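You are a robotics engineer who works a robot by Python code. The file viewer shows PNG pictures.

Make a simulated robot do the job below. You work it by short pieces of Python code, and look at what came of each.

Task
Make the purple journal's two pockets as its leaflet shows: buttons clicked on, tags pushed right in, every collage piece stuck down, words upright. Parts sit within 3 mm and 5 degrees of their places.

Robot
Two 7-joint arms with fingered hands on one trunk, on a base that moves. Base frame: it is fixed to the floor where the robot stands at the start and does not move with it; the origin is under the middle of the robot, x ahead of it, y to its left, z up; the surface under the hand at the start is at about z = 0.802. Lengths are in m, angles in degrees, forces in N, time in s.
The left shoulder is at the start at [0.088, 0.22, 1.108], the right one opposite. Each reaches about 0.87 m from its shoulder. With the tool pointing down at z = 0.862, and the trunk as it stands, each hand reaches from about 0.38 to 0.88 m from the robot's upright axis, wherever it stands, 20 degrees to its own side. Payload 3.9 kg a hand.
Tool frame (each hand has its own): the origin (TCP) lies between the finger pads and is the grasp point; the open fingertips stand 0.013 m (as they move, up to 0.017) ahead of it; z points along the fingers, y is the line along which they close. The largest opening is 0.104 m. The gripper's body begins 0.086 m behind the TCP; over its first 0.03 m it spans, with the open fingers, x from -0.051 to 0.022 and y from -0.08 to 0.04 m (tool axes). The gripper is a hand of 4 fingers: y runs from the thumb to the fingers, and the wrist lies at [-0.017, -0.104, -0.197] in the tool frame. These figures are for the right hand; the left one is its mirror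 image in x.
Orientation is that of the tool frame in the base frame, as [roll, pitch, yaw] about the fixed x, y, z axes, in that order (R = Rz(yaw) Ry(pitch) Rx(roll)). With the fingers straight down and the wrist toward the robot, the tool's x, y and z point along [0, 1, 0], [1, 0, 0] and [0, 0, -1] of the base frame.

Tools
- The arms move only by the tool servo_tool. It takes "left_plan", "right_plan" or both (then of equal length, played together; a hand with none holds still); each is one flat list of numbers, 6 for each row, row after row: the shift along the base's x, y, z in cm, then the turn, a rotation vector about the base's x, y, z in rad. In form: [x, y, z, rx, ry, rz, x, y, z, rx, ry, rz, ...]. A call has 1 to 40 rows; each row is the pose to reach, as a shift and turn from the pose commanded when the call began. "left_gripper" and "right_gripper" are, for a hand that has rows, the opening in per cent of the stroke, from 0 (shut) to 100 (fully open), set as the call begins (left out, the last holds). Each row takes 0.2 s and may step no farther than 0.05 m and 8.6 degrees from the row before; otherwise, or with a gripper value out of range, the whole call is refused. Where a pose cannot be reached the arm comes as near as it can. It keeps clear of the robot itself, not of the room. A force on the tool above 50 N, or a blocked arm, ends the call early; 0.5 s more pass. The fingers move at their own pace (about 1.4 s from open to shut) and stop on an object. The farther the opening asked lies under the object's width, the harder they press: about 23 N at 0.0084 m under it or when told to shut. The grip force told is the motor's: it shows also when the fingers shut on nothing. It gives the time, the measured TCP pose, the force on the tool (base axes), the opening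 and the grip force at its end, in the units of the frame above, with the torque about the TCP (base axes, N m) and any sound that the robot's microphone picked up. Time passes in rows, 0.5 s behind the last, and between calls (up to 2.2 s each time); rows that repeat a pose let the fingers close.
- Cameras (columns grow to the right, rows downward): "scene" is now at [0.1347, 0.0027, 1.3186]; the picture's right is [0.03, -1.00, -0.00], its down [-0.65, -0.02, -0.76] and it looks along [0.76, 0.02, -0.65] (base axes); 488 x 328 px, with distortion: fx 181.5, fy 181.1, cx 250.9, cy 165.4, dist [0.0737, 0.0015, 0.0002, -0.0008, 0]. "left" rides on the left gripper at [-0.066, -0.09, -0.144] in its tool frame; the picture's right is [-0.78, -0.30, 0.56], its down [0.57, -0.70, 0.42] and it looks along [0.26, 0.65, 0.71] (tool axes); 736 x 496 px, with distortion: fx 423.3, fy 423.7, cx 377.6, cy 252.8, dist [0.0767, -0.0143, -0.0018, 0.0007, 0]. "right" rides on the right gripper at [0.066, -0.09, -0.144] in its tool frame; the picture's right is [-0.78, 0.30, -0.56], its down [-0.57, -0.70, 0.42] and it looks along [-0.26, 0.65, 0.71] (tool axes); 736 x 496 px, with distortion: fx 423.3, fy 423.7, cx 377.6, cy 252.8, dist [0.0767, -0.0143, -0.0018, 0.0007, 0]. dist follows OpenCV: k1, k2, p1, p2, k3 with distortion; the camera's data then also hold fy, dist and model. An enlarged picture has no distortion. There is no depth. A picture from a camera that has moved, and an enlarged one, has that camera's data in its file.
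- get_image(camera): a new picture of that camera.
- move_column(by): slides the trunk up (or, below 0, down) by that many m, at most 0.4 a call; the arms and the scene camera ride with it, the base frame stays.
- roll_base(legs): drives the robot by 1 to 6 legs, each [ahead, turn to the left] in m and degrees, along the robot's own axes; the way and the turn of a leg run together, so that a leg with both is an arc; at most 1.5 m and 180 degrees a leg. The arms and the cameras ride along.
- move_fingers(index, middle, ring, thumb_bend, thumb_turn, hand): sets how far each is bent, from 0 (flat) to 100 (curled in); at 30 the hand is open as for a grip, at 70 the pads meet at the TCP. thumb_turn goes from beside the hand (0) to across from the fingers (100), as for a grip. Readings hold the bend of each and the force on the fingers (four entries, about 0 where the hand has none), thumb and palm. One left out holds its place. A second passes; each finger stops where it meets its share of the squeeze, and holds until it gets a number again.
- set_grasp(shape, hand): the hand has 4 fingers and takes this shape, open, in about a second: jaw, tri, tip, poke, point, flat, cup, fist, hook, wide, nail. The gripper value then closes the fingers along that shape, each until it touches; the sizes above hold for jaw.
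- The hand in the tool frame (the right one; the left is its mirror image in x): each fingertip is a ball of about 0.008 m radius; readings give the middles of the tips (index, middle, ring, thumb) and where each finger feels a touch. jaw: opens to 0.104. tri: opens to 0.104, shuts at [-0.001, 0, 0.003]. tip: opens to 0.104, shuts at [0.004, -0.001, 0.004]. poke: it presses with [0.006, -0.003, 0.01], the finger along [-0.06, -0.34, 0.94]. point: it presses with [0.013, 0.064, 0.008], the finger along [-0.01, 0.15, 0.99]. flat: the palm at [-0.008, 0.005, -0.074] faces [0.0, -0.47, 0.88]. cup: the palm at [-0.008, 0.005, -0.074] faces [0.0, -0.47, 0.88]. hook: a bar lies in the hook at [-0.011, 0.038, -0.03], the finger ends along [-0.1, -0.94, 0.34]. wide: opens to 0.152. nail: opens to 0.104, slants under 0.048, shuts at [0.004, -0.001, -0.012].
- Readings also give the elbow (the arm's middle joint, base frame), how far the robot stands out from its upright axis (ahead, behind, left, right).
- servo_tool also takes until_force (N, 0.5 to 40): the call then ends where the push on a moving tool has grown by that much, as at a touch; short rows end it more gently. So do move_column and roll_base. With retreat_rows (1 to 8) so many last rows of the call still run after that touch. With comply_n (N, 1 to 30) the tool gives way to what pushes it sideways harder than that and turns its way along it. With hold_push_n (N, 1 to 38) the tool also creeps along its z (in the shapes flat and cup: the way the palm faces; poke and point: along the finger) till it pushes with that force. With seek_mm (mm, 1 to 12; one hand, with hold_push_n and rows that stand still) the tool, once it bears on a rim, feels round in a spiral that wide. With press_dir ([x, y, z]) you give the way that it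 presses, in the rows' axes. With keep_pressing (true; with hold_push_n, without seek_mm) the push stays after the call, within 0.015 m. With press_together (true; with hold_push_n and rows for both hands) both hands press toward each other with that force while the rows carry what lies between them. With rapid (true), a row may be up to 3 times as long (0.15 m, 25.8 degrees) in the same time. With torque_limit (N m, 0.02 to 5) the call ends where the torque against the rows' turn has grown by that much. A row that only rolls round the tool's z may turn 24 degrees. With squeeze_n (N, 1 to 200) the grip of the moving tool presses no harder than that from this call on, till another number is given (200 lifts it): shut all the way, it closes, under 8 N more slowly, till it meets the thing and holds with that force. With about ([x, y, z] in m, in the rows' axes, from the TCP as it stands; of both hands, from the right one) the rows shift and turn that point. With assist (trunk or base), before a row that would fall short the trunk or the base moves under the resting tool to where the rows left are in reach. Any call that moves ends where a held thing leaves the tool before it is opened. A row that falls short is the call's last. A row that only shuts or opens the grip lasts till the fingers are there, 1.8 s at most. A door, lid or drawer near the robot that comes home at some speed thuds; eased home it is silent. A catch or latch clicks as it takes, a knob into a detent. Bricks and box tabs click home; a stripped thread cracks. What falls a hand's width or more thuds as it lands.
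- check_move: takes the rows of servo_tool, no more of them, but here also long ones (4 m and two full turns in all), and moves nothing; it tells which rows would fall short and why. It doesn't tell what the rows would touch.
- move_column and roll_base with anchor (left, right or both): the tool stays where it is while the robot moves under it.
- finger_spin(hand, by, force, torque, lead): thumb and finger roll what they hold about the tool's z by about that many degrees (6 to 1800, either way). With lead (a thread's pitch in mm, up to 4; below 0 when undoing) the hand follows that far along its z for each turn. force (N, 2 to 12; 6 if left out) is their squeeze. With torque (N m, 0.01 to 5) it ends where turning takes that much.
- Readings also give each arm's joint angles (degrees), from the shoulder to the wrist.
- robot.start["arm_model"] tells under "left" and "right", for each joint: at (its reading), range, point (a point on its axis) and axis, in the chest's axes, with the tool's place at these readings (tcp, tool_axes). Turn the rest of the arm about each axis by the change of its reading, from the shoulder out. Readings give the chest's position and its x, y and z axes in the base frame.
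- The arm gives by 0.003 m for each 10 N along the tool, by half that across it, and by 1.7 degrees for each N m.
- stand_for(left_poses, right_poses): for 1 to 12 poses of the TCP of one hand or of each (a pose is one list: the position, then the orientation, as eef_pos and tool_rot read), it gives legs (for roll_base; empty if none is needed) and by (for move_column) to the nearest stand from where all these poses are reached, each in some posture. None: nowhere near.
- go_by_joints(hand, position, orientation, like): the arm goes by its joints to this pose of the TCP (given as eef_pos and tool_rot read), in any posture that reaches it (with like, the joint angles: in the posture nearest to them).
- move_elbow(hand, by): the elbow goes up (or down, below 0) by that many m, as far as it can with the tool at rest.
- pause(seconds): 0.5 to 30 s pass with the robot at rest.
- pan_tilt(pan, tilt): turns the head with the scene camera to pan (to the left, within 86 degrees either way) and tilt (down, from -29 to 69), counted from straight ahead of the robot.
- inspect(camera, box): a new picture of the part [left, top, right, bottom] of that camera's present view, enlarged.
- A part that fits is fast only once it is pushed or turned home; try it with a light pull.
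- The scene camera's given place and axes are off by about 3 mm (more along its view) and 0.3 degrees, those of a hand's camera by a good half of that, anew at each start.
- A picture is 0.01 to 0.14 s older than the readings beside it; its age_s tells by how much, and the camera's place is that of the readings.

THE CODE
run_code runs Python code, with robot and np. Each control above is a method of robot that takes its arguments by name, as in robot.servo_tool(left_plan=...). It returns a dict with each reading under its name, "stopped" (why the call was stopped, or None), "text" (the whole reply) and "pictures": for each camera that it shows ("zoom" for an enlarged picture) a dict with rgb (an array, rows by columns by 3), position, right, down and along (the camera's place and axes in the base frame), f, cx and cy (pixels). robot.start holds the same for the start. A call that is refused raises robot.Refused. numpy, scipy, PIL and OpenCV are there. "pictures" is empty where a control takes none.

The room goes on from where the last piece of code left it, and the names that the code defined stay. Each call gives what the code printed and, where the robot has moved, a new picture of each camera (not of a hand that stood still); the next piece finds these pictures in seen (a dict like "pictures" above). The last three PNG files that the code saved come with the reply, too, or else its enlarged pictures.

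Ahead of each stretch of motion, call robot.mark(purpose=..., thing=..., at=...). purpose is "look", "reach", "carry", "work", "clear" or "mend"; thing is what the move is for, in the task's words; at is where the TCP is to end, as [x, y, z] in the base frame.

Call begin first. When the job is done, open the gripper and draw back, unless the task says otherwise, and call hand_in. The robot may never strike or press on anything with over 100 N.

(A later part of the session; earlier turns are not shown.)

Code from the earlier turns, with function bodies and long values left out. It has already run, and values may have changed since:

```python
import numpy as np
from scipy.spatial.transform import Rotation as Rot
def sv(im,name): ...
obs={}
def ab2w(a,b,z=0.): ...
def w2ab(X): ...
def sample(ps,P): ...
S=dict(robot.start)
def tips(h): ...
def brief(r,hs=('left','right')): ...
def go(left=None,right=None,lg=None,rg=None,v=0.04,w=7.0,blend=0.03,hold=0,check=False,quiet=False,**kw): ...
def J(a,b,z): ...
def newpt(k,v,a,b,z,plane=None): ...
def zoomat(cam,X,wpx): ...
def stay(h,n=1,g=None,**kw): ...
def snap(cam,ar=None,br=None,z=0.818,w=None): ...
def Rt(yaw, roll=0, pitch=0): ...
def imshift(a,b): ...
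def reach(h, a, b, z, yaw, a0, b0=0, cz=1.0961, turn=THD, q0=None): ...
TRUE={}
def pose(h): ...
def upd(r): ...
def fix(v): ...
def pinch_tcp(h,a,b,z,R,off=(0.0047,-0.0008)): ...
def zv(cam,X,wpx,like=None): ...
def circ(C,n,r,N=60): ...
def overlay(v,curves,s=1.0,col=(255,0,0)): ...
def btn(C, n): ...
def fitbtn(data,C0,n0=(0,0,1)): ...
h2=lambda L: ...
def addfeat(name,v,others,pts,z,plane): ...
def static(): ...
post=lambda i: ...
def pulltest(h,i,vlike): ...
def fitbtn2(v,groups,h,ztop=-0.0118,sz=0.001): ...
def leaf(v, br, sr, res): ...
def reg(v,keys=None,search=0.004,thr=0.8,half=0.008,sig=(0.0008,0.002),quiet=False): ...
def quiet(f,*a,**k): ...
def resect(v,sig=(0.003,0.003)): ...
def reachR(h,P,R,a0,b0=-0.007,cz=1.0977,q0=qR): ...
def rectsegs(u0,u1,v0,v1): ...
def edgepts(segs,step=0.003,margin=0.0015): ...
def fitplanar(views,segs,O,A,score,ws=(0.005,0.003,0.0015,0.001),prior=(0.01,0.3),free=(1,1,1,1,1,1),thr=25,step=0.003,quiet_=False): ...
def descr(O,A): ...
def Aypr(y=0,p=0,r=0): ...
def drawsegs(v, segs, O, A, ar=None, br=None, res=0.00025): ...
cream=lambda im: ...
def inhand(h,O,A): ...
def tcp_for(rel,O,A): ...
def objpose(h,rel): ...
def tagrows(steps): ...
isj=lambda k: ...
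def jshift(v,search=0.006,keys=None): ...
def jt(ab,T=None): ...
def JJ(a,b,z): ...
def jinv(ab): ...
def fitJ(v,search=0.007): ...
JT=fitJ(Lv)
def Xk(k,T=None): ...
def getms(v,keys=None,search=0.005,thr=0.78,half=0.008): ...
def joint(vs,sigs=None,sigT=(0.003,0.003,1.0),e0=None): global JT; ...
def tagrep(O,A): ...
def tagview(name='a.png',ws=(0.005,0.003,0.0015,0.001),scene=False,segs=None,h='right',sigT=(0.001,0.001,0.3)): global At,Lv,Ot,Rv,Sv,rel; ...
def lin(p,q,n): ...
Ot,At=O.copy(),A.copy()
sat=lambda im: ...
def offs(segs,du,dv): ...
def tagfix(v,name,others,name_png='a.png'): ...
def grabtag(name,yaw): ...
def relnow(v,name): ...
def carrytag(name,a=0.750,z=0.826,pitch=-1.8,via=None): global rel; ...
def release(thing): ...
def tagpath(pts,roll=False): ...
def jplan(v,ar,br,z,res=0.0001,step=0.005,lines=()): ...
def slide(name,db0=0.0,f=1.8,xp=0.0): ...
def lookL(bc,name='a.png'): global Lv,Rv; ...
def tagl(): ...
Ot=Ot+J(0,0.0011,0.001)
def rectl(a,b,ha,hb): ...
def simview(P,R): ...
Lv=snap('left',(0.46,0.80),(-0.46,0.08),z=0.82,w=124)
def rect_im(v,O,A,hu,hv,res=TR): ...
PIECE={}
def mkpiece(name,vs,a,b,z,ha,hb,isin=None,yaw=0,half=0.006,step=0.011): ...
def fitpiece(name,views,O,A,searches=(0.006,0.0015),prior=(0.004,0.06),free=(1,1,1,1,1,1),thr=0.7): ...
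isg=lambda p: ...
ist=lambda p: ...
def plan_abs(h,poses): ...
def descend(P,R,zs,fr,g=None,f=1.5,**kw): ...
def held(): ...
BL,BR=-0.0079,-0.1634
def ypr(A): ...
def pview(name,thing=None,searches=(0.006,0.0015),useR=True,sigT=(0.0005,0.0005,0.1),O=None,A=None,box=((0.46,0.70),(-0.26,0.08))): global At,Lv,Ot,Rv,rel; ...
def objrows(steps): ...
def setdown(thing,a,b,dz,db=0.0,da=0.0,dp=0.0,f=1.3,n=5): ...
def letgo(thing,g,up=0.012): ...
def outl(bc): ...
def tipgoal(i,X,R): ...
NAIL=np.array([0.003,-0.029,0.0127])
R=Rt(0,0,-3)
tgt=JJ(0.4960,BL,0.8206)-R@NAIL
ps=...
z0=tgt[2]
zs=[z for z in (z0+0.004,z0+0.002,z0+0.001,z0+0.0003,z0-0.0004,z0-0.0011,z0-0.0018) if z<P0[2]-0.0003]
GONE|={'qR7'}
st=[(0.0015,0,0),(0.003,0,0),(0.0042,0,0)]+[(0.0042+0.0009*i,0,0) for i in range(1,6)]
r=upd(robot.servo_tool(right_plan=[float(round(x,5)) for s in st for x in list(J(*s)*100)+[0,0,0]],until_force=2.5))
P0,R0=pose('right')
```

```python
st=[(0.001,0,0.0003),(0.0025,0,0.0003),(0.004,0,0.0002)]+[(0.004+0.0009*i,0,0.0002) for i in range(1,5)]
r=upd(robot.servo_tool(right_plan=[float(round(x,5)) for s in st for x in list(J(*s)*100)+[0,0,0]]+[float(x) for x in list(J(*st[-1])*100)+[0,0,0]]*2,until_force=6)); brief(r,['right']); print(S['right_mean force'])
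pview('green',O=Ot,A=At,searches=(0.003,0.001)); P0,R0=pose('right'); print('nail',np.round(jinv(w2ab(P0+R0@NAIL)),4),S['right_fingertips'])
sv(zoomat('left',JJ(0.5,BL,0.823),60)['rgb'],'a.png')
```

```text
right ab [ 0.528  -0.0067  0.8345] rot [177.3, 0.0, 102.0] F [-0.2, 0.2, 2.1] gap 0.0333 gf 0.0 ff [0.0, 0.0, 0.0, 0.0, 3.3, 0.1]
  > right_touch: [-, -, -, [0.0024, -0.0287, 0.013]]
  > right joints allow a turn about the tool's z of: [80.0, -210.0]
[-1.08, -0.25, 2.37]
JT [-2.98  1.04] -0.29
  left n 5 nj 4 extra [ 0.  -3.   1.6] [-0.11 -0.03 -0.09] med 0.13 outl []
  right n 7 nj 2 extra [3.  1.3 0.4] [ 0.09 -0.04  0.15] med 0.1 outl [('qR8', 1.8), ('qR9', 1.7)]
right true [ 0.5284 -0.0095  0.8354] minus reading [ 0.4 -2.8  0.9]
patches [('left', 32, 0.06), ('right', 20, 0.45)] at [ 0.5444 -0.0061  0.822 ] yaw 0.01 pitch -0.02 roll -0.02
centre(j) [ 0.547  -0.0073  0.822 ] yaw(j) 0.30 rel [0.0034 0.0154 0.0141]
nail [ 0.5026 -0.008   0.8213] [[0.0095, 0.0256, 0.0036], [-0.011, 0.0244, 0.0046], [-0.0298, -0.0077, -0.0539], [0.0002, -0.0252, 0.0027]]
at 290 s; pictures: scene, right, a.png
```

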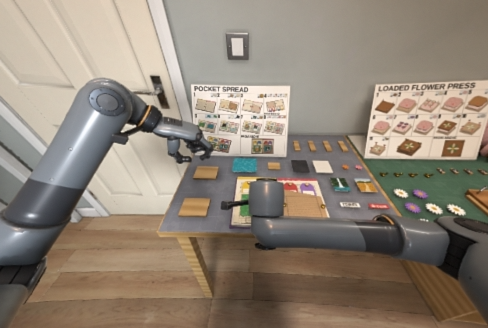

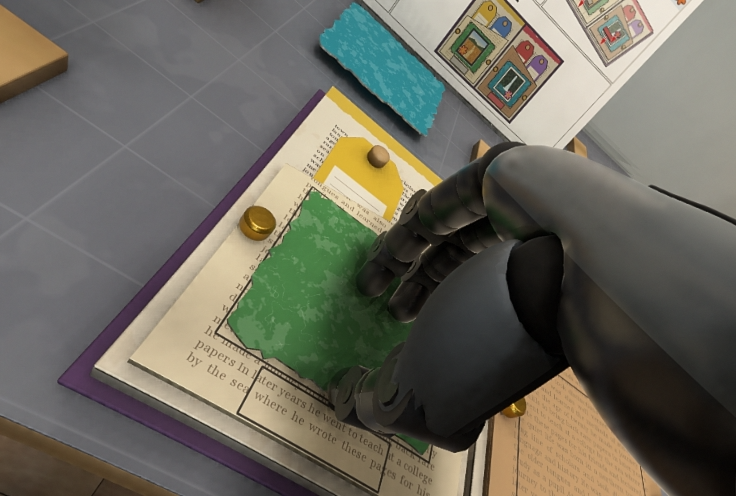

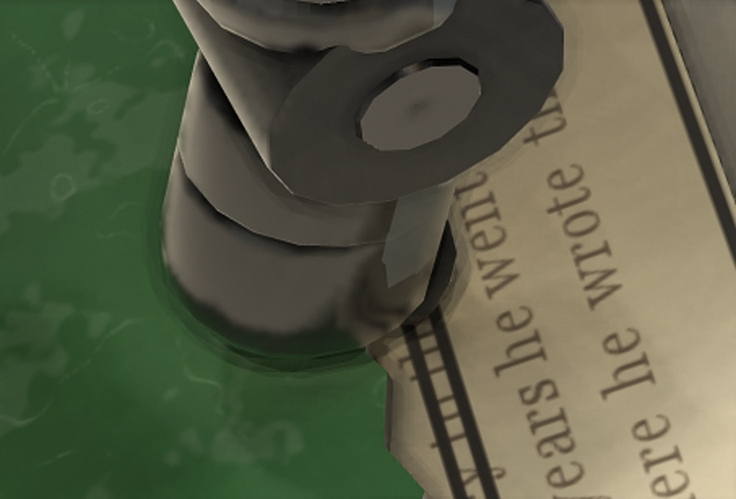

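```python
st=[(0.0006,0,0),(0.0012,0,0),(0.0018,0,0)]
r=upd(robot.servo_tool(right_plan=[float(round(x,5)) for s in st for x in list(J(*s)*100)+[0,0,0]],until_force=6)); brief(r,['right'])
pview('green',O=Ot,A=At,searches=(0.003,0.001),sigT=(0.002,0.002,0.3)); P0,R0=pose('right'); print('nail',np.round(jinv(w2ab(P0+R0@NAIL)),4),S['right_fingertips'])
sv(zoomat('left',JJ(0.5,BL,0.823),60)['rgb'],'a.png')
```

```text
right ab [ 0.5304 -0.0062  0.8342] rot [177.3, 0.0, 102.0] F [-2.0, -0.3, 3.1] gap 0.0335 gf 0.1 ff [0.0, 0.1, 0.0, 0.0, 4.3, 0.2]
  > right_touch: [-, -, -, [-0.0004, -0.0303, 0.0125]]
  > right joints allow a turn about the tool's z of: [80.0, -210.0]
JT [-3.24  0.52] -0.61
  left n 6 nj 5 extra [-0.1 -3.   1.1] [-0.07 -0.04 -0.11] med 0.14 outl []
  right n 6 nj 3 extra [2.8 1.7 0.1] [0.08 0.07 0.01] med 0.12 outl []
right true [ 0.5304 -0.0094  0.8352] minus reading [-0.1 -3.2  1. ]
patches [('left', 33, 0.05), ('right', 18, 0.67)] at [ 0.5446 -0.006   0.8222] yaw -0.13 pitch 0.07 roll 0.05
centre(j) [ 0.547  -0.0069  0.8222] yaw(j) 0.49 rel [0.0034 0.0136 0.0137]
nail [ 0.5044 -0.0078  0.8211] [[0.0095, 0.0256, 0.0036], [-0.011, 0.0244, 0.0046], [-0.0298, -0.0077, -0.0539], [-0.0001, -0.026, 0.0029]]
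at 291 s; pictures: scene, a.png
```

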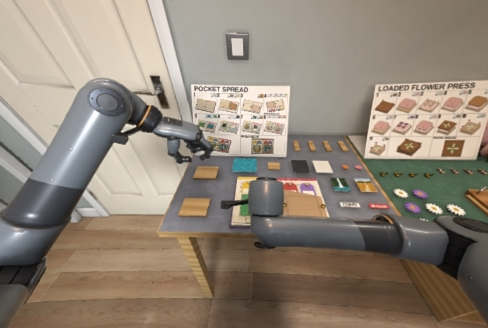

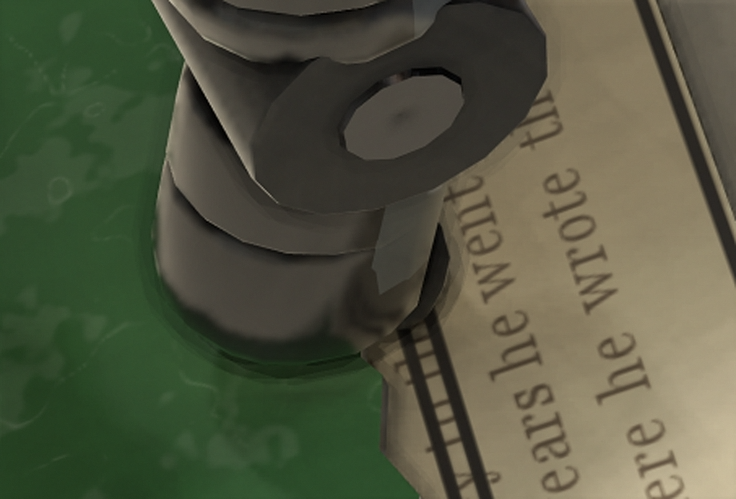

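```python
st=[(0.001,0,0.0002),(0.002,0,0.0004),(0.003,0,0.0005)]
r=upd(robot.servo_tool(right_plan=[float(round(x,5)) for s in st for x in list(J(*s)*100)+[0,0,0]],until_force=5)); brief(r,['right'])
pview('green',O=Ot,A=At,searches=(0.004,0.001),sigT=(0.002,0.002,0.3)); P0,R0=pose('right'); print('nail',np.round(jinv(w2ab(P0+R0@NAIL)),4),S['right_fingertips'])
sv(zoomat('left',JJ(0.5,BL,0.823),60)['rgb'],'a.png')
```

```text
right ab [ 0.5313 -0.0078  0.8345] rot [177.4, 0.0, 102.0] F [-4.1, 0.5, 2.2] gap 0.0347 gf 0.0 ff [0.0, 0.0, 0.0, 0.0, 5.8, 0.0]
  > right_touch: [-, -, -, [-0.0015, -0.0312, 0.0115]]
  > right joints allow a turn about the tool's z of: [80.0, -210.0]
JT [-3.34  0.35] -0.71
  left n 6 nj 5 extra [-0.2 -2.9  1. ] [-0.06 -0.04 -0.13] med 0.09 outl []
  right n 6 nj 3 extra [ 1.5  0.1 -0.1] [0.03 0.05 0.08] med 0.09 outl [('qR8', 2.8)]
right true [ 0.5317 -0.0091  0.8354] minus reading [ 0.4 -1.3  0.9]
patches [('left', 32, 0.06), ('right', 22, 0.56)] at [ 0.5447 -0.006   0.8222] yaw -0.10 pitch 0.04 roll 0.03
centre(j) [ 0.547  -0.0068  0.8222] yaw(j) 0.62 rel [0.003  0.0124 0.0138]
nail [ 0.5057 -0.0074  0.8214] [[0.0095, 0.0256, 0.0036], [-0.011, 0.0244, 0.0046], [-0.0298, -0.0077, -0.0539], [0.0001, -0.028, 0.0027]]
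at 292 s; pictures: scene, a.png
```

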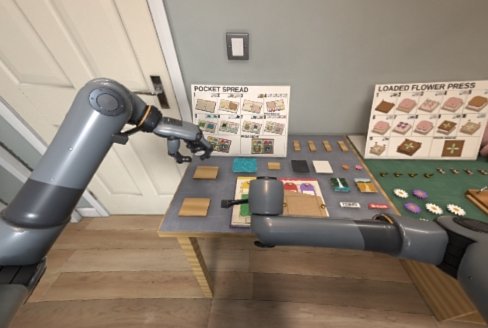

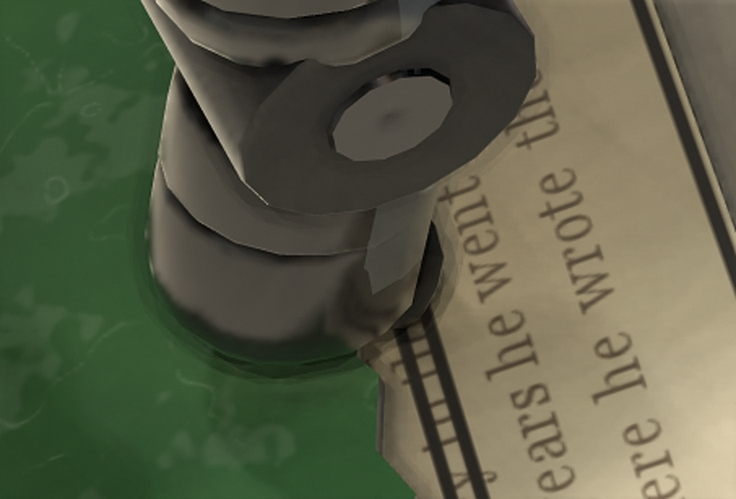

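```python
P0,R0=pose('right'); R=Rt(-6,0,-1); tgt=J(0.757,0.0443,0.855)-R@np.array([0.0053,0,0])
robot.mark(purpose='reach',thing='teal torn paper',at=list(tgt))
go(right=[(P0+J(-0.006,0,0.001),R0),(P0+J(-0.004,0,0.028),R0),(J(0.62,-0.0,0.864),Rt(-3,0,-1)),(tgt+J(-0.02,-0.003,0.007),R),(tgt,R)],v=0.035,blend=0.012)
r=upd(robot.set_grasp(shape='tip',hand='right')); r=upd(robot.pause(seconds=0.5)) if False else r; brief(r,['right']); print(S['right_fingertips'])
Le=Lv.extra.copy(); Lv=snap('left',(0.44,0.72),(-0.46,0.25),z=0.82,w=124); Lv.extra=Le.copy(); Rv=snap('right',(0.66,0.83),(-0.15,0.2),z=0.814,w=160)
for v in (Lv,Rv): getms(v,search=0.005)
joint([Lv,Rv],sigs=[(0.001,0.001),(0.003,0.003)],e0=[Le,np.array([0.002,0,0,0,0,0])],sigT=(0.002,0.002,0.3)); fix(Rv)
sv(jplan(Lv,(0.44,0.72),(-0.27,0.25),0.8185,res=0.0004,step=0.02),'a.png')
```

```text
right ab [0.7602 0.0387 0.8539] rot [178.7, 0.2, 95.9] F [-0.1, -0.4, 0.7] gap 0.0333 gf 0.0 ff [0.1, 0.0, 0.1, 0.1, 0.1, 0.0]
  > right joints allow a turn about the tool's z of: [20.0, -70.0]
right ab [0.7602 0.0385 0.8538] rot [178.5, 0.2, 95.9] F [-1.2, 0.6, -0.7] gap 0.0951 gf 0.3 ff [0.0, 0.0, 0.0, 0.1, 0.0, 0.0]
[[0.0115, 0.0548, 0.0029], [-0.0109, -0.0038, -0.042], [-0.0298, -0.0077, -0.0539], [-0.0002, -0.0574, 0.002]]
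JT [-3.58  0.83] -0.7
  left n 5 nj 2 extra [-0.8 -1.4  1.3] [-0.1  -0.05 -0.1 ] med 0.1 outl [('qR1', 1.1)]
  right n 2 nj 2 extra [1.4 0.7 0.1] [-0.05  0.04  0.06] med 0.09 outl []
right true [0.76   0.0369 0.8542] minus reading [-0.2 -1.6  0.4]
at 296 s; pictures: scene, right, a.png
```

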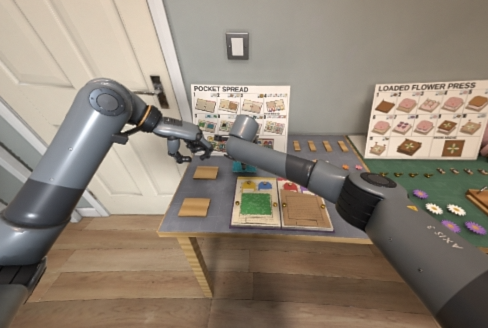

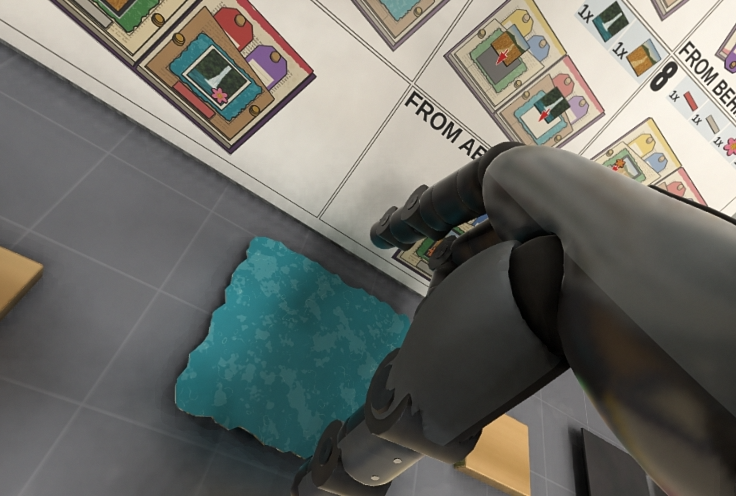

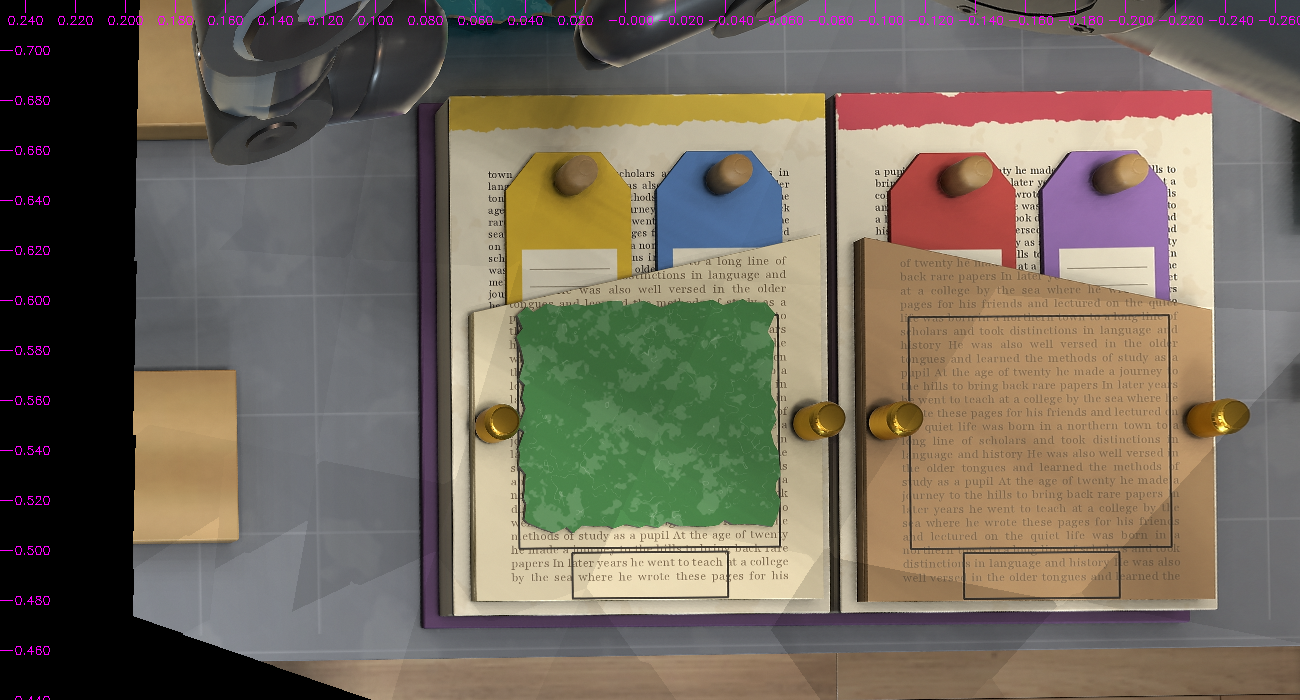

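```python
LREF=Lv
def addj(k,v,a,b,z):
    X=J(a,b,z); obs[k]=(X,[(v,v.nd(JJ(a,b,z)))])
pts=[(0.668,0.05,0.8164),(0.668,0.01,0.8164),(0.668,-0.03,0.8164),(0.668,-0.065,0.8164),(0.668,-0.105,0.8164),(0.668,-0.16,0.8164),(0.668,-0.215,0.8164),
     (0.491,0.036,0.8206),(0.491,-0.052,0.8206),(0.610,-0.052,0.8206),(0.491,-0.118,0.8206),(0.491,-0.207,0.8206),(0.606,-0.118,0.8206),(0.603,-0.145,0.8206)]
for i,q in enumerate(pts): addj('qN%d'%i,LREF,*q)
for i,q in enumerate([(0.567,0.1545,0.8125),(0.500,0.154,0.8125)]): newpt('riser%d'%i,LREF,*q)
dark=lambda im:255-im.mean(2)*1.5
def linefit(v,a,b,ha,hb,z=0.8206):
    """centre lines of a printed rectangle, in journal coordinates"""
    out={}
    for nm,fixed,ax in (('top',a+ha,0),('bot',a-ha,0),('left',b+hb,1),('right',b-hb,1)):
        s=np.arange(-0.0016,0.0016,0.00005); t=np.linspace(-0.9,0.9,60)*(hb if ax==0 else ha)
        Sg,T=np.meshgrid(s,t); q=np.stack([fixed+Sg,b+T,0*T],-1) if ax==0 else np.stack([a+T,fixed+Sg,0*T],-1); q=jt(q)
        g=sample(v.ps,ab2w(q[...,0],q[...,1],z)).mean(2); r=[]
        for part in (g[:20],g[40:]):
            pr=np.median(part,0); w=np.clip(np.percentile(pr,80)*0.8-pr,0,None); r.append(fixed+(w*s).sum()/max(w.sum(),1e-6))
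        out[nm]=np.round(r,4)
    return out
for bc in (BL,BR): print(linefit(LREF,0.547,bc,0.046,0.052)); print(linefit(LREF,0.490,bc,0.0091,0.031))
Og,Ag=fitpiece('green',[LREF],JJ(0.554,BL,0.8218),Aypr(0),free=(1,1,0,0,0,1)); print(np.round(jinv(w2ab(Og)),4),ypr(Ag)[0]-JT[2])
Ote,Ate=fitpiece('teal',[Rv],PIECE['teal']['O'],Aypr(0))
```

```text
{'top': array([0.593, 0.593]), 'bot': array([0.5008, 0.5007]), 'left': array([0.0439, 0.0438]), 'right': array([-0.0594, -0.059 ])}
{'top': array([0.4993, 0.4994]), 'bot': array([0.4809, 0.4806]), 'left': array([0.0227, 0.023 ]), 'right': array([-0.0391, -0.039 ])}
{'top': array([0.5931, 0.5926]), 'bot': array([0.5009, 0.5005]), 'left': array([-0.1115, -0.1109]), 'right': array([-0.2151, -0.2144])}
{'top': array([0.4993, 0.4994]), 'bot': array([0.481 , 0.4806]), 'left': array([-0.1328, -0.1327]), 'right': array([-0.1947, -0.1946])}
patches [('left', 55, 0.06)] at [ 0.5507 -0.0056  0.8218] yaw 1.06 pitch 0.00 roll 0.00
[ 0.5533 -0.0067  0.8218] 1.7589367494296768
patches [('right', 38, 0.02)] at [0.76   0.044  0.8133] yaw -0.05 pitch -0.09 roll -0.11
at 296 s; pictures: none, as the robot has not moved
```

```python
def fixby(name,O):
    P,R=pose('right'); TRUE['right']=(S['t_right'],P-(O-PIECE[name]['O']),R); print('true',np.round(w2ab(TRUE['right'][1]),4))
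fixby('teal',Ote)
R=Rt(-6,0,-0.7); tgt=J(0.7597,0.0443,0.8150)-R@np.array([0.0053,-0.0008,0])
robot.mark(purpose='reach',thing='teal torn paper',at=list(tgt))
descend(tgt,R,[0.848,0.836,0.825,0.8195,0.8168,0.8152],[0.5,0.9,1,1,1,1],g=96,f=None)
Rv=snap('right',(0.70,0.82),(-0.02,0.11),z=0.814,w=160); Rv.extra=np.array([0.0015,0.0005,0,0,0,0]); fix(Rv); O,A=fitpiece('teal',[Rv],PIECE['teal']['O'],Aypr(0),prior=(0.004,0.003)); fixby('teal',O)
print(np.round([w2ab(t) for t in tips('right')],4)); sv(rect_im(Rv,O,A,0.07,0.07),'a.png')
```

```text
true [0.7597 0.0372 0.8549]
right ab [0.7581 0.0422 0.8128] rot [179.7, -0.1, 95.4] F [-0.2, 0.7, 0.1] gap 0.0973 gf 0.0 ff [0.0, 0.0, 0.0, 0.0, 0.0, 0.0]
  > right joints allow a turn about the tool's z of: [30.0, -70.0]
right true [0.7581 0.0407 0.8134] minus reading [-0.1 -1.5  0.6]
patches [('right', 24, 0.03)] at [0.7592 0.0447 0.8133] yaw 0.04 pitch 0.02 roll -0.02
true [0.7585 0.0403 0.8141]
[[0.8172 0.0454 0.8112]
 [0.7522 0.0299 0.8606]
 [0.7473 0.0115 0.8679]
 [0.7006 0.0465 0.8117]]
at 297 s; pictures: scene, right, a.png
```

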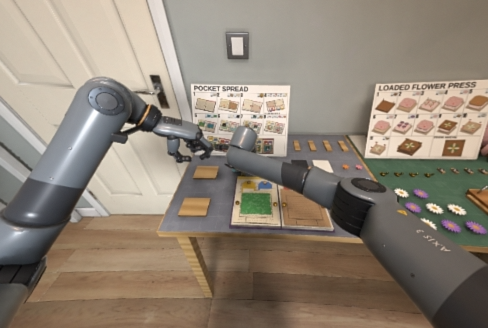

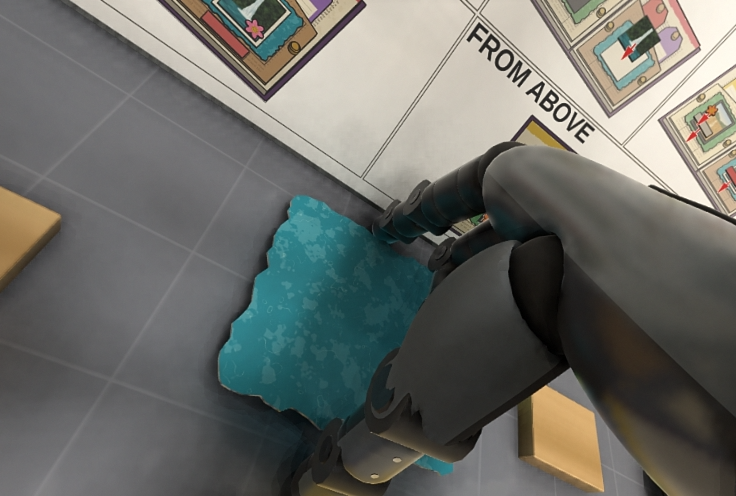

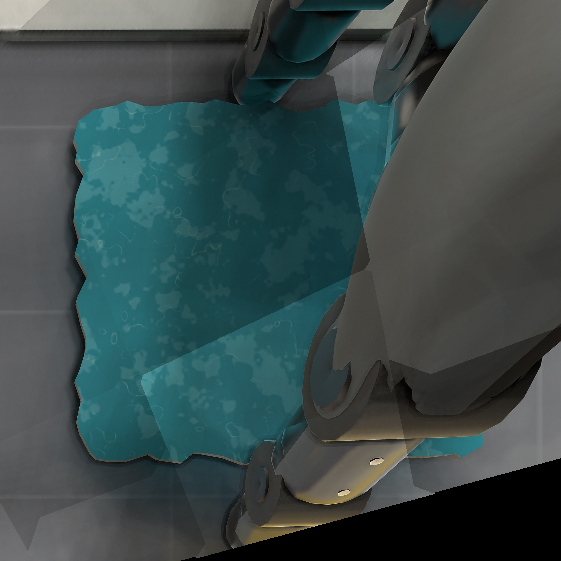

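```python
def closelift(thing,d,sq=3,n=7,lift=(0.001,0.0025,0.005,0.010)):
    rr=[float(round(x,5)) for x in list(J(*d)*100)+[0,0,0]]*n
    r=upd(robot.servo_tool(right_plan=rr,right_gripper=0,squeeze_n=sq)); brief(r,['right']); print(S['right_fingertips'])
    if held():
        robot.mark(purpose='carry',thing=thing,at=list(pose('right')[0]+J(0,0,lift[-1])))
        r=upd(robot.servo_tool(right_plan=[x for z in lift for x in (0,0,z*100,0,0,0)])); brief(r,['right'])
    return held()
closelift('teal torn paper',(0.0008,-0.0012,0.0006))
GONE|={'teal1','teal2','teal3'}
Rv=snap('right',(0.70,0.82),(-0.02,0.11),z=0.824,w=160); Rv.extra=np.array([0.0015,0.0005,0,0,0,0]); fix(Rv)
O,A=fitpiece('teal',[Rv],J(0.7597,0.0443,0.824),Aypr(0)); rel=inhand('right',O,A); print(np.round(rel[0],4)); sv(rect_im(Rv,O,A,0.07,0.07),'a.png')
```

```text
right ab [0.7601 0.0421 0.814 ] rot [179.7, -0.1, 95.4] F [0.0, 0.4, -0.3] gap 0.0893 gf 3.2 ff [2.3, 0.0, 0.1, 0.0, 2.4, 0.0]
  > right_touch: [[0.0105, 0.0448, -0.0004], -, -, [0.0006, -0.042, 0.0012]]
  > right joints allow a turn about the tool's z of: [30.0, -70.0]
[[0.0128, 0.0507, 0.0053], [-0.011, -0.0026, -0.0509], [-0.0301, -0.0062, -0.0589], [0.0004, -0.0486, 0.0035]]
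right ab [0.7606 0.0408 0.8248] rot [179.6, -0.1, 95.3] F [-0.1, -0.1, 0.1] gap 0.0893 gf 3.2 ff [2.3, 0.1, 0.1, 0.1, 2.4, 0.0]
  > right_touch: [[0.0106, 0.0446, 0.0004], -, -, [0.0012, -0.0417, 0.0008]]
  > right joints allow a turn about the tool's z of: [30.0, -70.0]
right true [0.7605 0.0394 0.8254] minus reading [-0.1 -1.5  0.6]
patches [('right', 25, 0.03)] at [0.7615 0.043  0.8245] yaw 0.23 pitch -0.51 roll 1.23
[0.0037 0.0005 0.001 ]
at 300 s; pictures: scene, right, a.png
```

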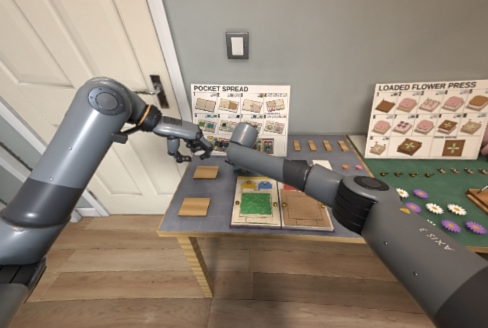

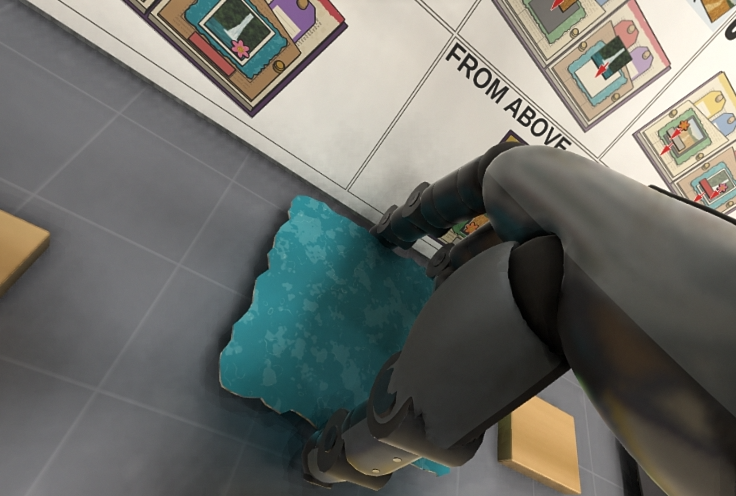

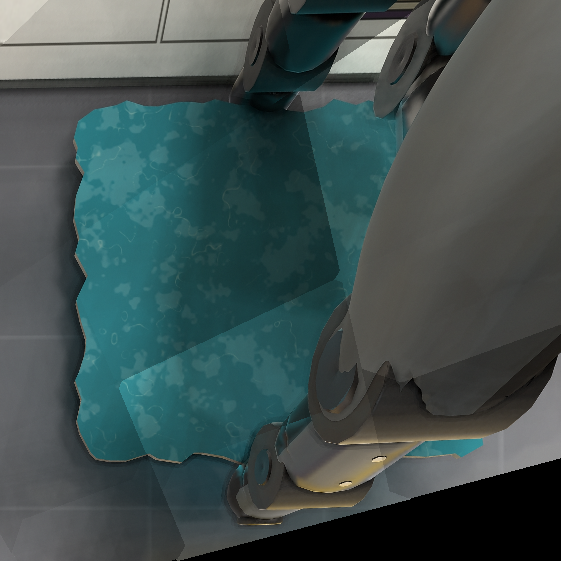

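```python
def carry(thing,a,b,z,pitch=0.0,roll=None,zc=0.857,v=0.03,via=None):
    P0,R0=pose('right'); O,A=objpose('right',rel); y,pp,rr=ypr(A)
    P1,R1=tcp_for(rel,JJ(a,b,z),Aypr(JT[2],pitch,rr if roll is None else roll))
    robot.mark(purpose='carry',thing=thing,at=list(P1))
    d=P1-P0; d[2]=0; d/=np.linalg.norm(d); A0=P0+0.006*d; A0[2]=zc; A1=P1-0.012*d; A1[2]=zc
    go(right=[(A0,R0)]+(via or [])+[(A1,R1),(P1,R1)],v=v,blend=0.022)
def pview(name,searches=(0.006,0.0015),useR=True,sigT=(0.0005,0.0005,0.1),O=None,A=None,box=((0.46,0.70),(-0.26,0.17)),**kw):
    global Lv,Rv,rel,Ot,At
    Lv=snap('left',box[0],box[1],z=0.82,w=124); Lv.extra=LREF.extra.copy(); vs=[Lv]
    if useR: Rv=snap('right',(0.46,0.83),(-0.3,0.12),z=0.82,w=160); vs.append(Rv)
    getms(Lv,keys=[k for k in static() if k.startswith(('qN','riser'))],search=0.002)
    if useR: getms(Rv,keys=[k for k in static() if k.startswith('qN') or not isj(k)],search=0.004)
    joint(vs,sigs=[(0.0003,0.0003),(0.003,0.003)][:len(vs)],e0=[LREF.extra,np.array([0.002,0.0005,0,0,0,0])][:len(vs)],sigT=sigT)
    if useR: fix(Rv)
    if name is None: return
    if O is None: O,A=objpose('right',rel); print('expected',descr(O,A))
    O,A=(fitpiece(name,vs,O,A,searches,**kw) if 'pts' in PIECE[name] else PIECE[name]['fit'](vs,O,A,**kw)); rel=inhand('right',O,A); Ot,At=O,A
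    print('centre(j)',np.round(jinv(w2ab(O)),4),'yaw(j) %.2f'%(ypr(A)[0]-JT[2]),'rel',np.round(rel[0],4))
    return O,A
def showp(bc,z,name='a.png',extra=[]):
    sv(np.hstack([jplan(v,(0.475,0.615),(bc-0.07,bc+0.07),z,res=0.00025,step=0,lines=outl(bc)+extra) for v in (Lv,Rv)]),name)
carry('teal torn paper',0.547,BR,0.838,pitch=-0.3)
pview('teal'); print(np.round([jinv(w2ab(t)) for t in tips('right')[[0,3]]],4)); sv(np.hstack([rect_im(v,Ot,At,0.07,0.07) for v in (Lv,Rv)]),'a.png')
```

```text
right ab [ 0.5404 -0.1645  0.8385] rot [179.8, -0.2, 94.9] F [0.8, 0.3, -0.8] gap 0.0871 gf 3.2 ff [2.1, 0.0, 0.0, 0.1, 2.1, 0.0]
  > right_touch: [[0.0116, 0.045, 0.0004], -, -, [0.0008, -0.0419, 0.0011]]
  > right joints allow a turn about the tool's z of: [80.0, -250.0]
JT [-3.18  0.82] -0.6
  left n 11 nj 2 extra [-0.6 -1.1  1.3] [-0.11 -0.04 -0.09] med 0.12 outl []
  right n 6 nj 3 extra [3.4 0.7 0.2] [ 0.03 -0.16  0.19] med 0.34 outl [('qN3', 0.9)]
right true [ 0.5406 -0.1671  0.8397] minus reading [ 0.2 -2.7  1.2]
expected at [ 0.5416 -0.1636  0.8387] yaw -0.22 pitch -0.34 roll 1.60
patches [('left', 48, 0.07), ('right', 31, 0.23)] at [ 0.5421 -0.1637  0.8379] yaw -0.40 pitch 0.26 roll 1.92
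centre(j) [ 0.5461 -0.1649  0.8379] yaw(j) 0.19 rel [0.0036 0.001  0.0018]
[[ 0.5978 -0.1622  0.8346]
 [ 0.4964 -0.1625  0.836 ]]
at 303 s; pictures: scene, right, a.png
```

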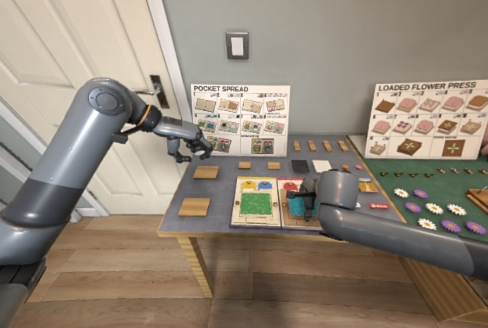

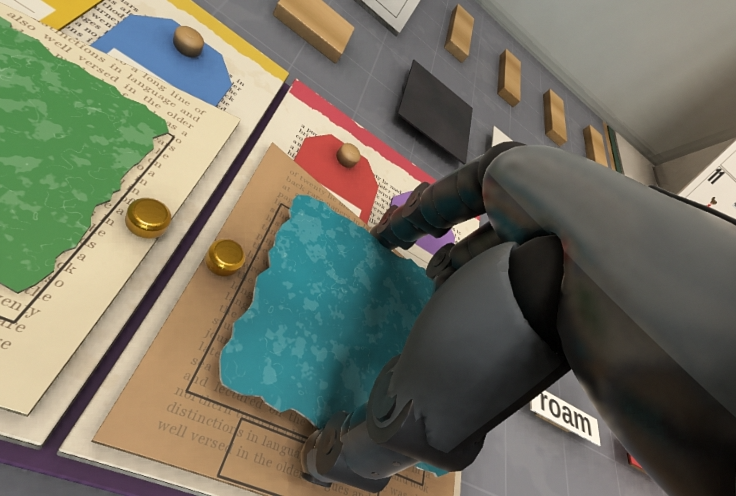

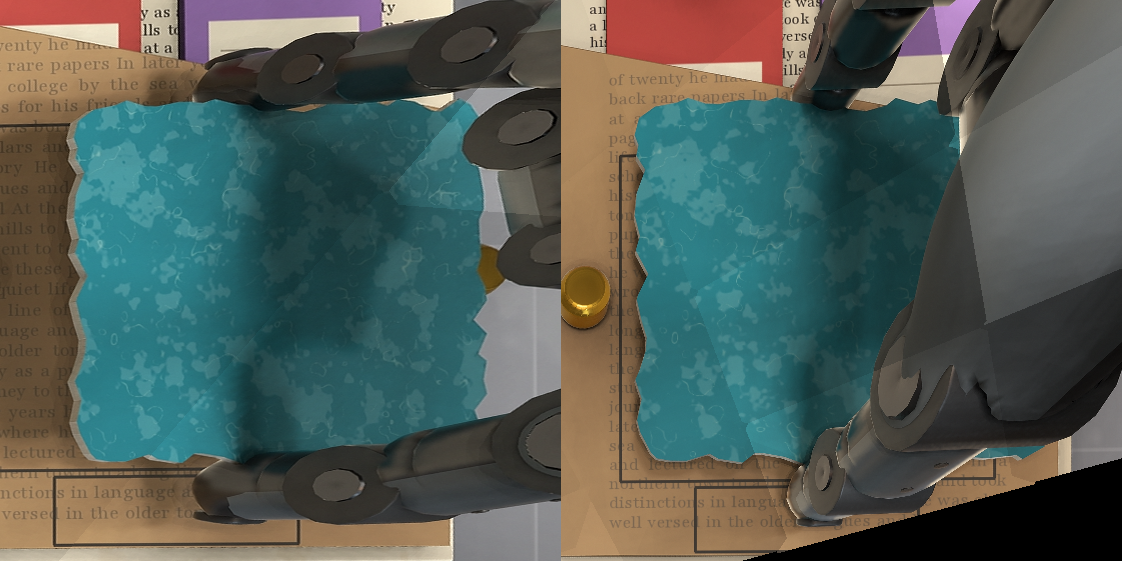

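```python
def lower(thing,a,b,dz,dp=0.0,dr=0.0,yaw=0.0,f=1.5):
    o=w2ab(Ot); q=jt([a,b,0])-o; dy=JT[2]+yaw-ypr(At)[0]; st=[]
    for k,kz in ((0.5,0.3),(1,0.6),(1,0.85),(1,1.0)): st.append((q[0]*k,q[1]*k,-dz*kz,dy*k,dr*k,dp*k))
    robot.mark(purpose='carry',thing=thing,at=list(pose('right')[0]+J(q[0],q[1],-dz)))
    r=upd(robot.servo_tool(right_plan=objrows(st),until_force=f)); brief(r,['right']); return r
lower('teal torn paper',0.5469,BR,0.0047,dp=-0.5,dr=-1.5)
pview('teal',searches=(0.003,0.001)); print(np.round([jinv(w2ab(t)) for t in tips('right')[[0,3]]],4))
```

```text
right ab [ 0.5416 -0.1624  0.8335] rot [179.0, 1.1, 94.4] F [0.4, -0.2, 0.3] gap 0.0871 gf 3.1 ff [2.1, 0.0, 0.0, 0.1, 2.1, 0.0]
  > right_touch: [[0.0111, 0.0445, 0.0014], -, -, [0.0006, -0.0419, 0.0008]]
  > right joints allow a turn about the tool's z of: [80.0, -250.0]
JT [-3.65  0.96] -0.69
  left n 10 nj 2 extra [-1.  -1.7  1.2] [-0.09 -0.06 -0.1 ] med 0.1 outl []
  right n 6 nj 3 extra [2.5 1.2 0.5] [-0.07 -0.08  0.06] med 0.26 outl [('qN3', 0.7)]
right true [ 0.5413 -0.1651  0.8339] minus reading [-0.3 -2.7  0.4]
expected at [ 0.5428 -0.1617  0.8321] yaw -0.90 pitch -0.30 roll 0.38
patches [('left', 51, 0.07), ('right', 27, 0.69)] at [ 0.5423 -0.1616  0.832 ] yaw -0.99 pitch -0.20 roll 0.65
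centre(j) [ 0.5469 -0.163   0.832 ] yaw(j) -0.30 rel [0.0035 0.0005 0.0018]
[[ 0.5991 -0.1608  0.8292]
 [ 0.4978 -0.1604  0.8296]]
at 305 s; pictures: scene, right, 4127_zoom.png, 4128_zoom.png, 4129_zoom.png
```

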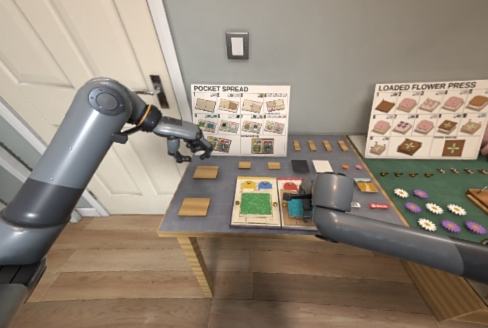

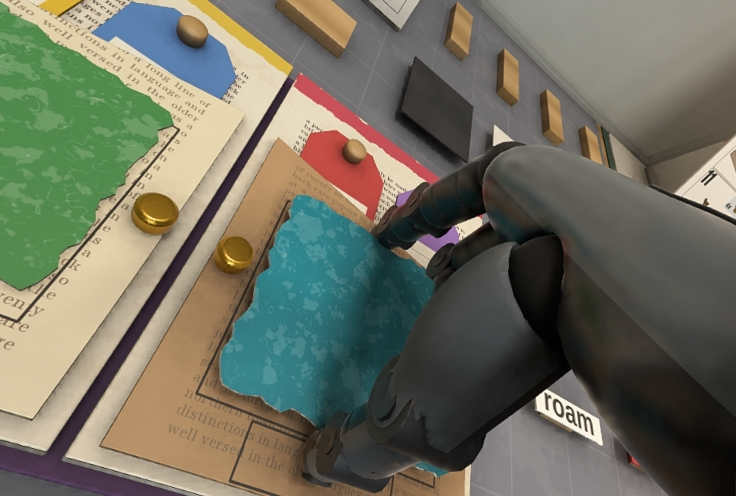

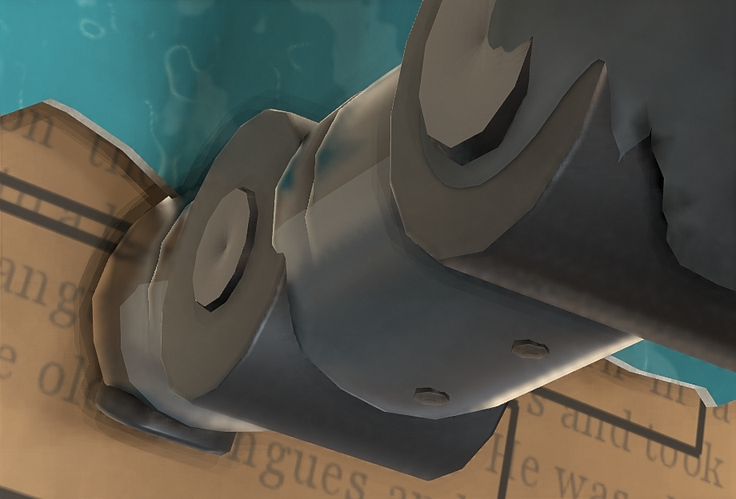

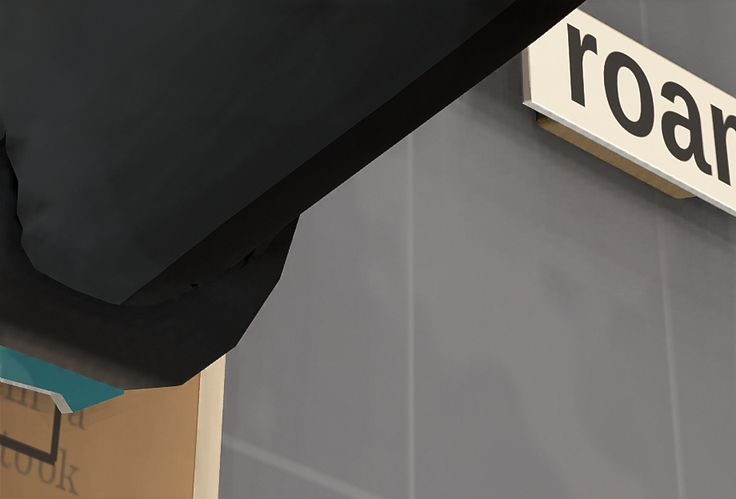

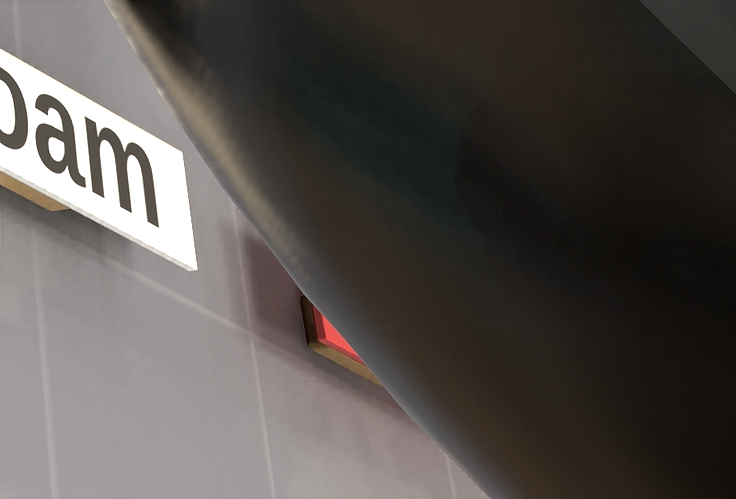

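```python
robot.mark(purpose='clear',thing='teal torn paper',at=list(pose('right')[0]))
stay('right',3,g=88.5)
pview('teal',O=JJ(0.547,BR,0.8218),A=Aypr(JT[2])); showp(BR,0.8212); print(np.round([jinv(w2ab(t)) for t in tips('right')[[0,3]]],4))
```

```text
right ab [ 0.5413 -0.1651  0.8339] rot [178.9, 1.2, 94.5] F [0.5, 0.3, 0.3] gap 0.093 gf 0.0 ff [0.2, 0.0, 0.0, 0.0, 0.1, 0.0]
  > right joints allow a turn about the tool's z of: [80.0, -250.0]
JT [-3.62  0.87] -0.69
  left n 11 nj 2 extra [-0.9 -1.4  1.4] [-0.11 -0.05 -0.1 ] med 0.12 outl []
  right n 6 nj 3 extra [3.2 1.5 0.7] [-0.07 -0.22  0.16] med 0.24 outl [('qN3', 0.7)]
right true [ 0.5412 -0.1653  0.8339] minus reading [-0.4 -3.   0.2]
patches [('left', 50, 0.11), ('right', 33, 0.44)] at [ 0.5415 -0.1611  0.8209] yaw -0.90 pitch 0.14 roll -0.22
centre(j) [ 0.546  -0.1624  0.8209] yaw(j) -0.21 rel [ 0.0044 -0.0005  0.0129]
[[ 0.5937 -0.1616  0.8284]
 [ 0.4922 -0.1601  0.83  ]]
at 306 s; pictures: scene, right, a.png
```

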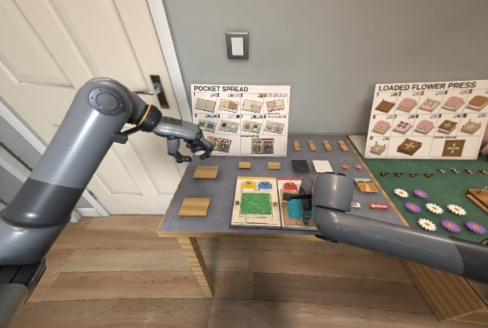

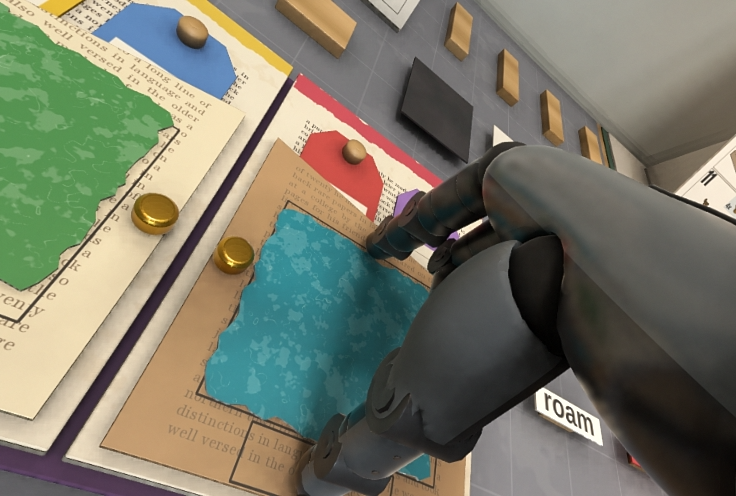

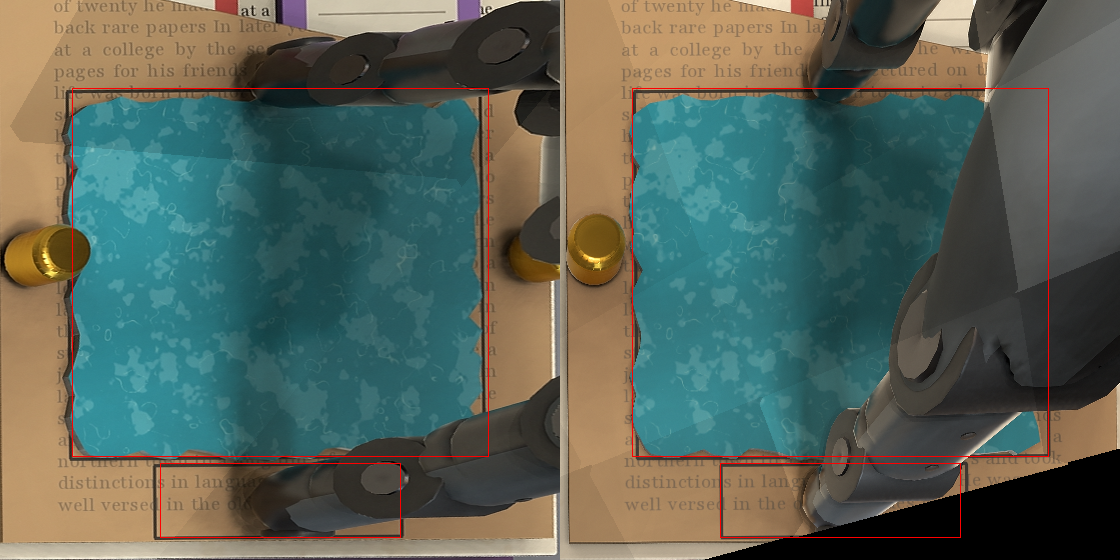

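```python
IDX=np.array([0.0105,0.0237,0.0132])
def press(thing,a,b,ztop,yaw=-6,g=32,F=15,tipv=None,pitch=3.0,n=9,clear=0.009):
    tipv=IDX if tipv is None else tipv
    R=Rt(yaw,0,pitch); tgt=JJ(a,b,ztop)-R@tipv; P0,R0=pose('right')
    robot.mark(purpose='work',thing=thing,at=list(tgt))
    r=upd(robot.servo_tool(right_plan=plan_abs('right',[(P0+J(0,0,0.003),R0),(P0+J(0,0,clear),R0)])))
    P1,_=pose('right'); mid=(P0+tgt)/2; mid[2]=max(P1[2],tgt[2]+0.008)+0.001; Rm=Rot.from_rotvec(Rot.from_matrix(R@R0.T).as_rotvec()*0.5).as_matrix()@R0
    r=upd(robot.servo_tool(right_plan=plan_abs('right',[(mid,Rm),(tgt+J(0,0,0.008),R),(tgt+J(0,0,0.005),R),(tgt+J(0,0,0.0025),R)]),right_gripper=g)); brief(r,['right'])
    r=stay('right',n,hold_push_n=F); print('mean',S['right_mean force'])
press('teal torn paper',0.547,BR,0.8218)
pview('teal',O=Ot,A=At,searches=(0.003,0.001)); showp(BR,0.8212)
```

```text
right ab [ 0.52   -0.1704  0.8393] rot [-177.0, 0.4, 95.6] F [-0.1, -0.1, 0.6] gap 0.0414 gf 0.0 ff [0.1, 0.0, 0.0, 0.1, 0.0, 0.1]
  > right joints allow a turn about the tool's z of: [80.0, -250.0]
right ab [ 0.5198 -0.1696  0.8339] rot [-178.2, -0.1, 95.5] F [-2.3, -4.2, 16.2] gap 0.0331 gf 0.1 ff [15.8, 0.0, 0.1, 0.0, 0.0, 0.1]
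  > right_touch: [[0.0127, 0.0235, 0.0133], -, -, -]
  > right joints allow a turn about the tool's z of: [80.0, -250.0]
mean [-0.21, -1.86, 13.12]
JT [-1.89  0.2 ] -0.69
  left n 9 nj 0 extra [-0.3 -1.2  1.3] [-0.11 -0.04 -0.1 ] med 0.17 outl [('qN5', 2.5)]
  right n 3 nj 0 extra [ 3.7 -0.2 -0.2] [ 0.04  0.05 -0.1 ] med 0.07 outl []
right true [ 0.5209 -0.1725  0.8363] minus reading [ 1.1 -2.9  2.4]
patches [('left', 38, 0.15), ('right', 30, 0.37)] at [ 0.5427 -0.1613  0.8213] yaw -0.88 pitch 0.17 roll -0.14
centre(j) [ 0.5455 -0.1619  0.8213] yaw(j) -0.19 rel [0.0135 0.021  0.0143]
at 310 s; pictures: scene, right, a.png
```

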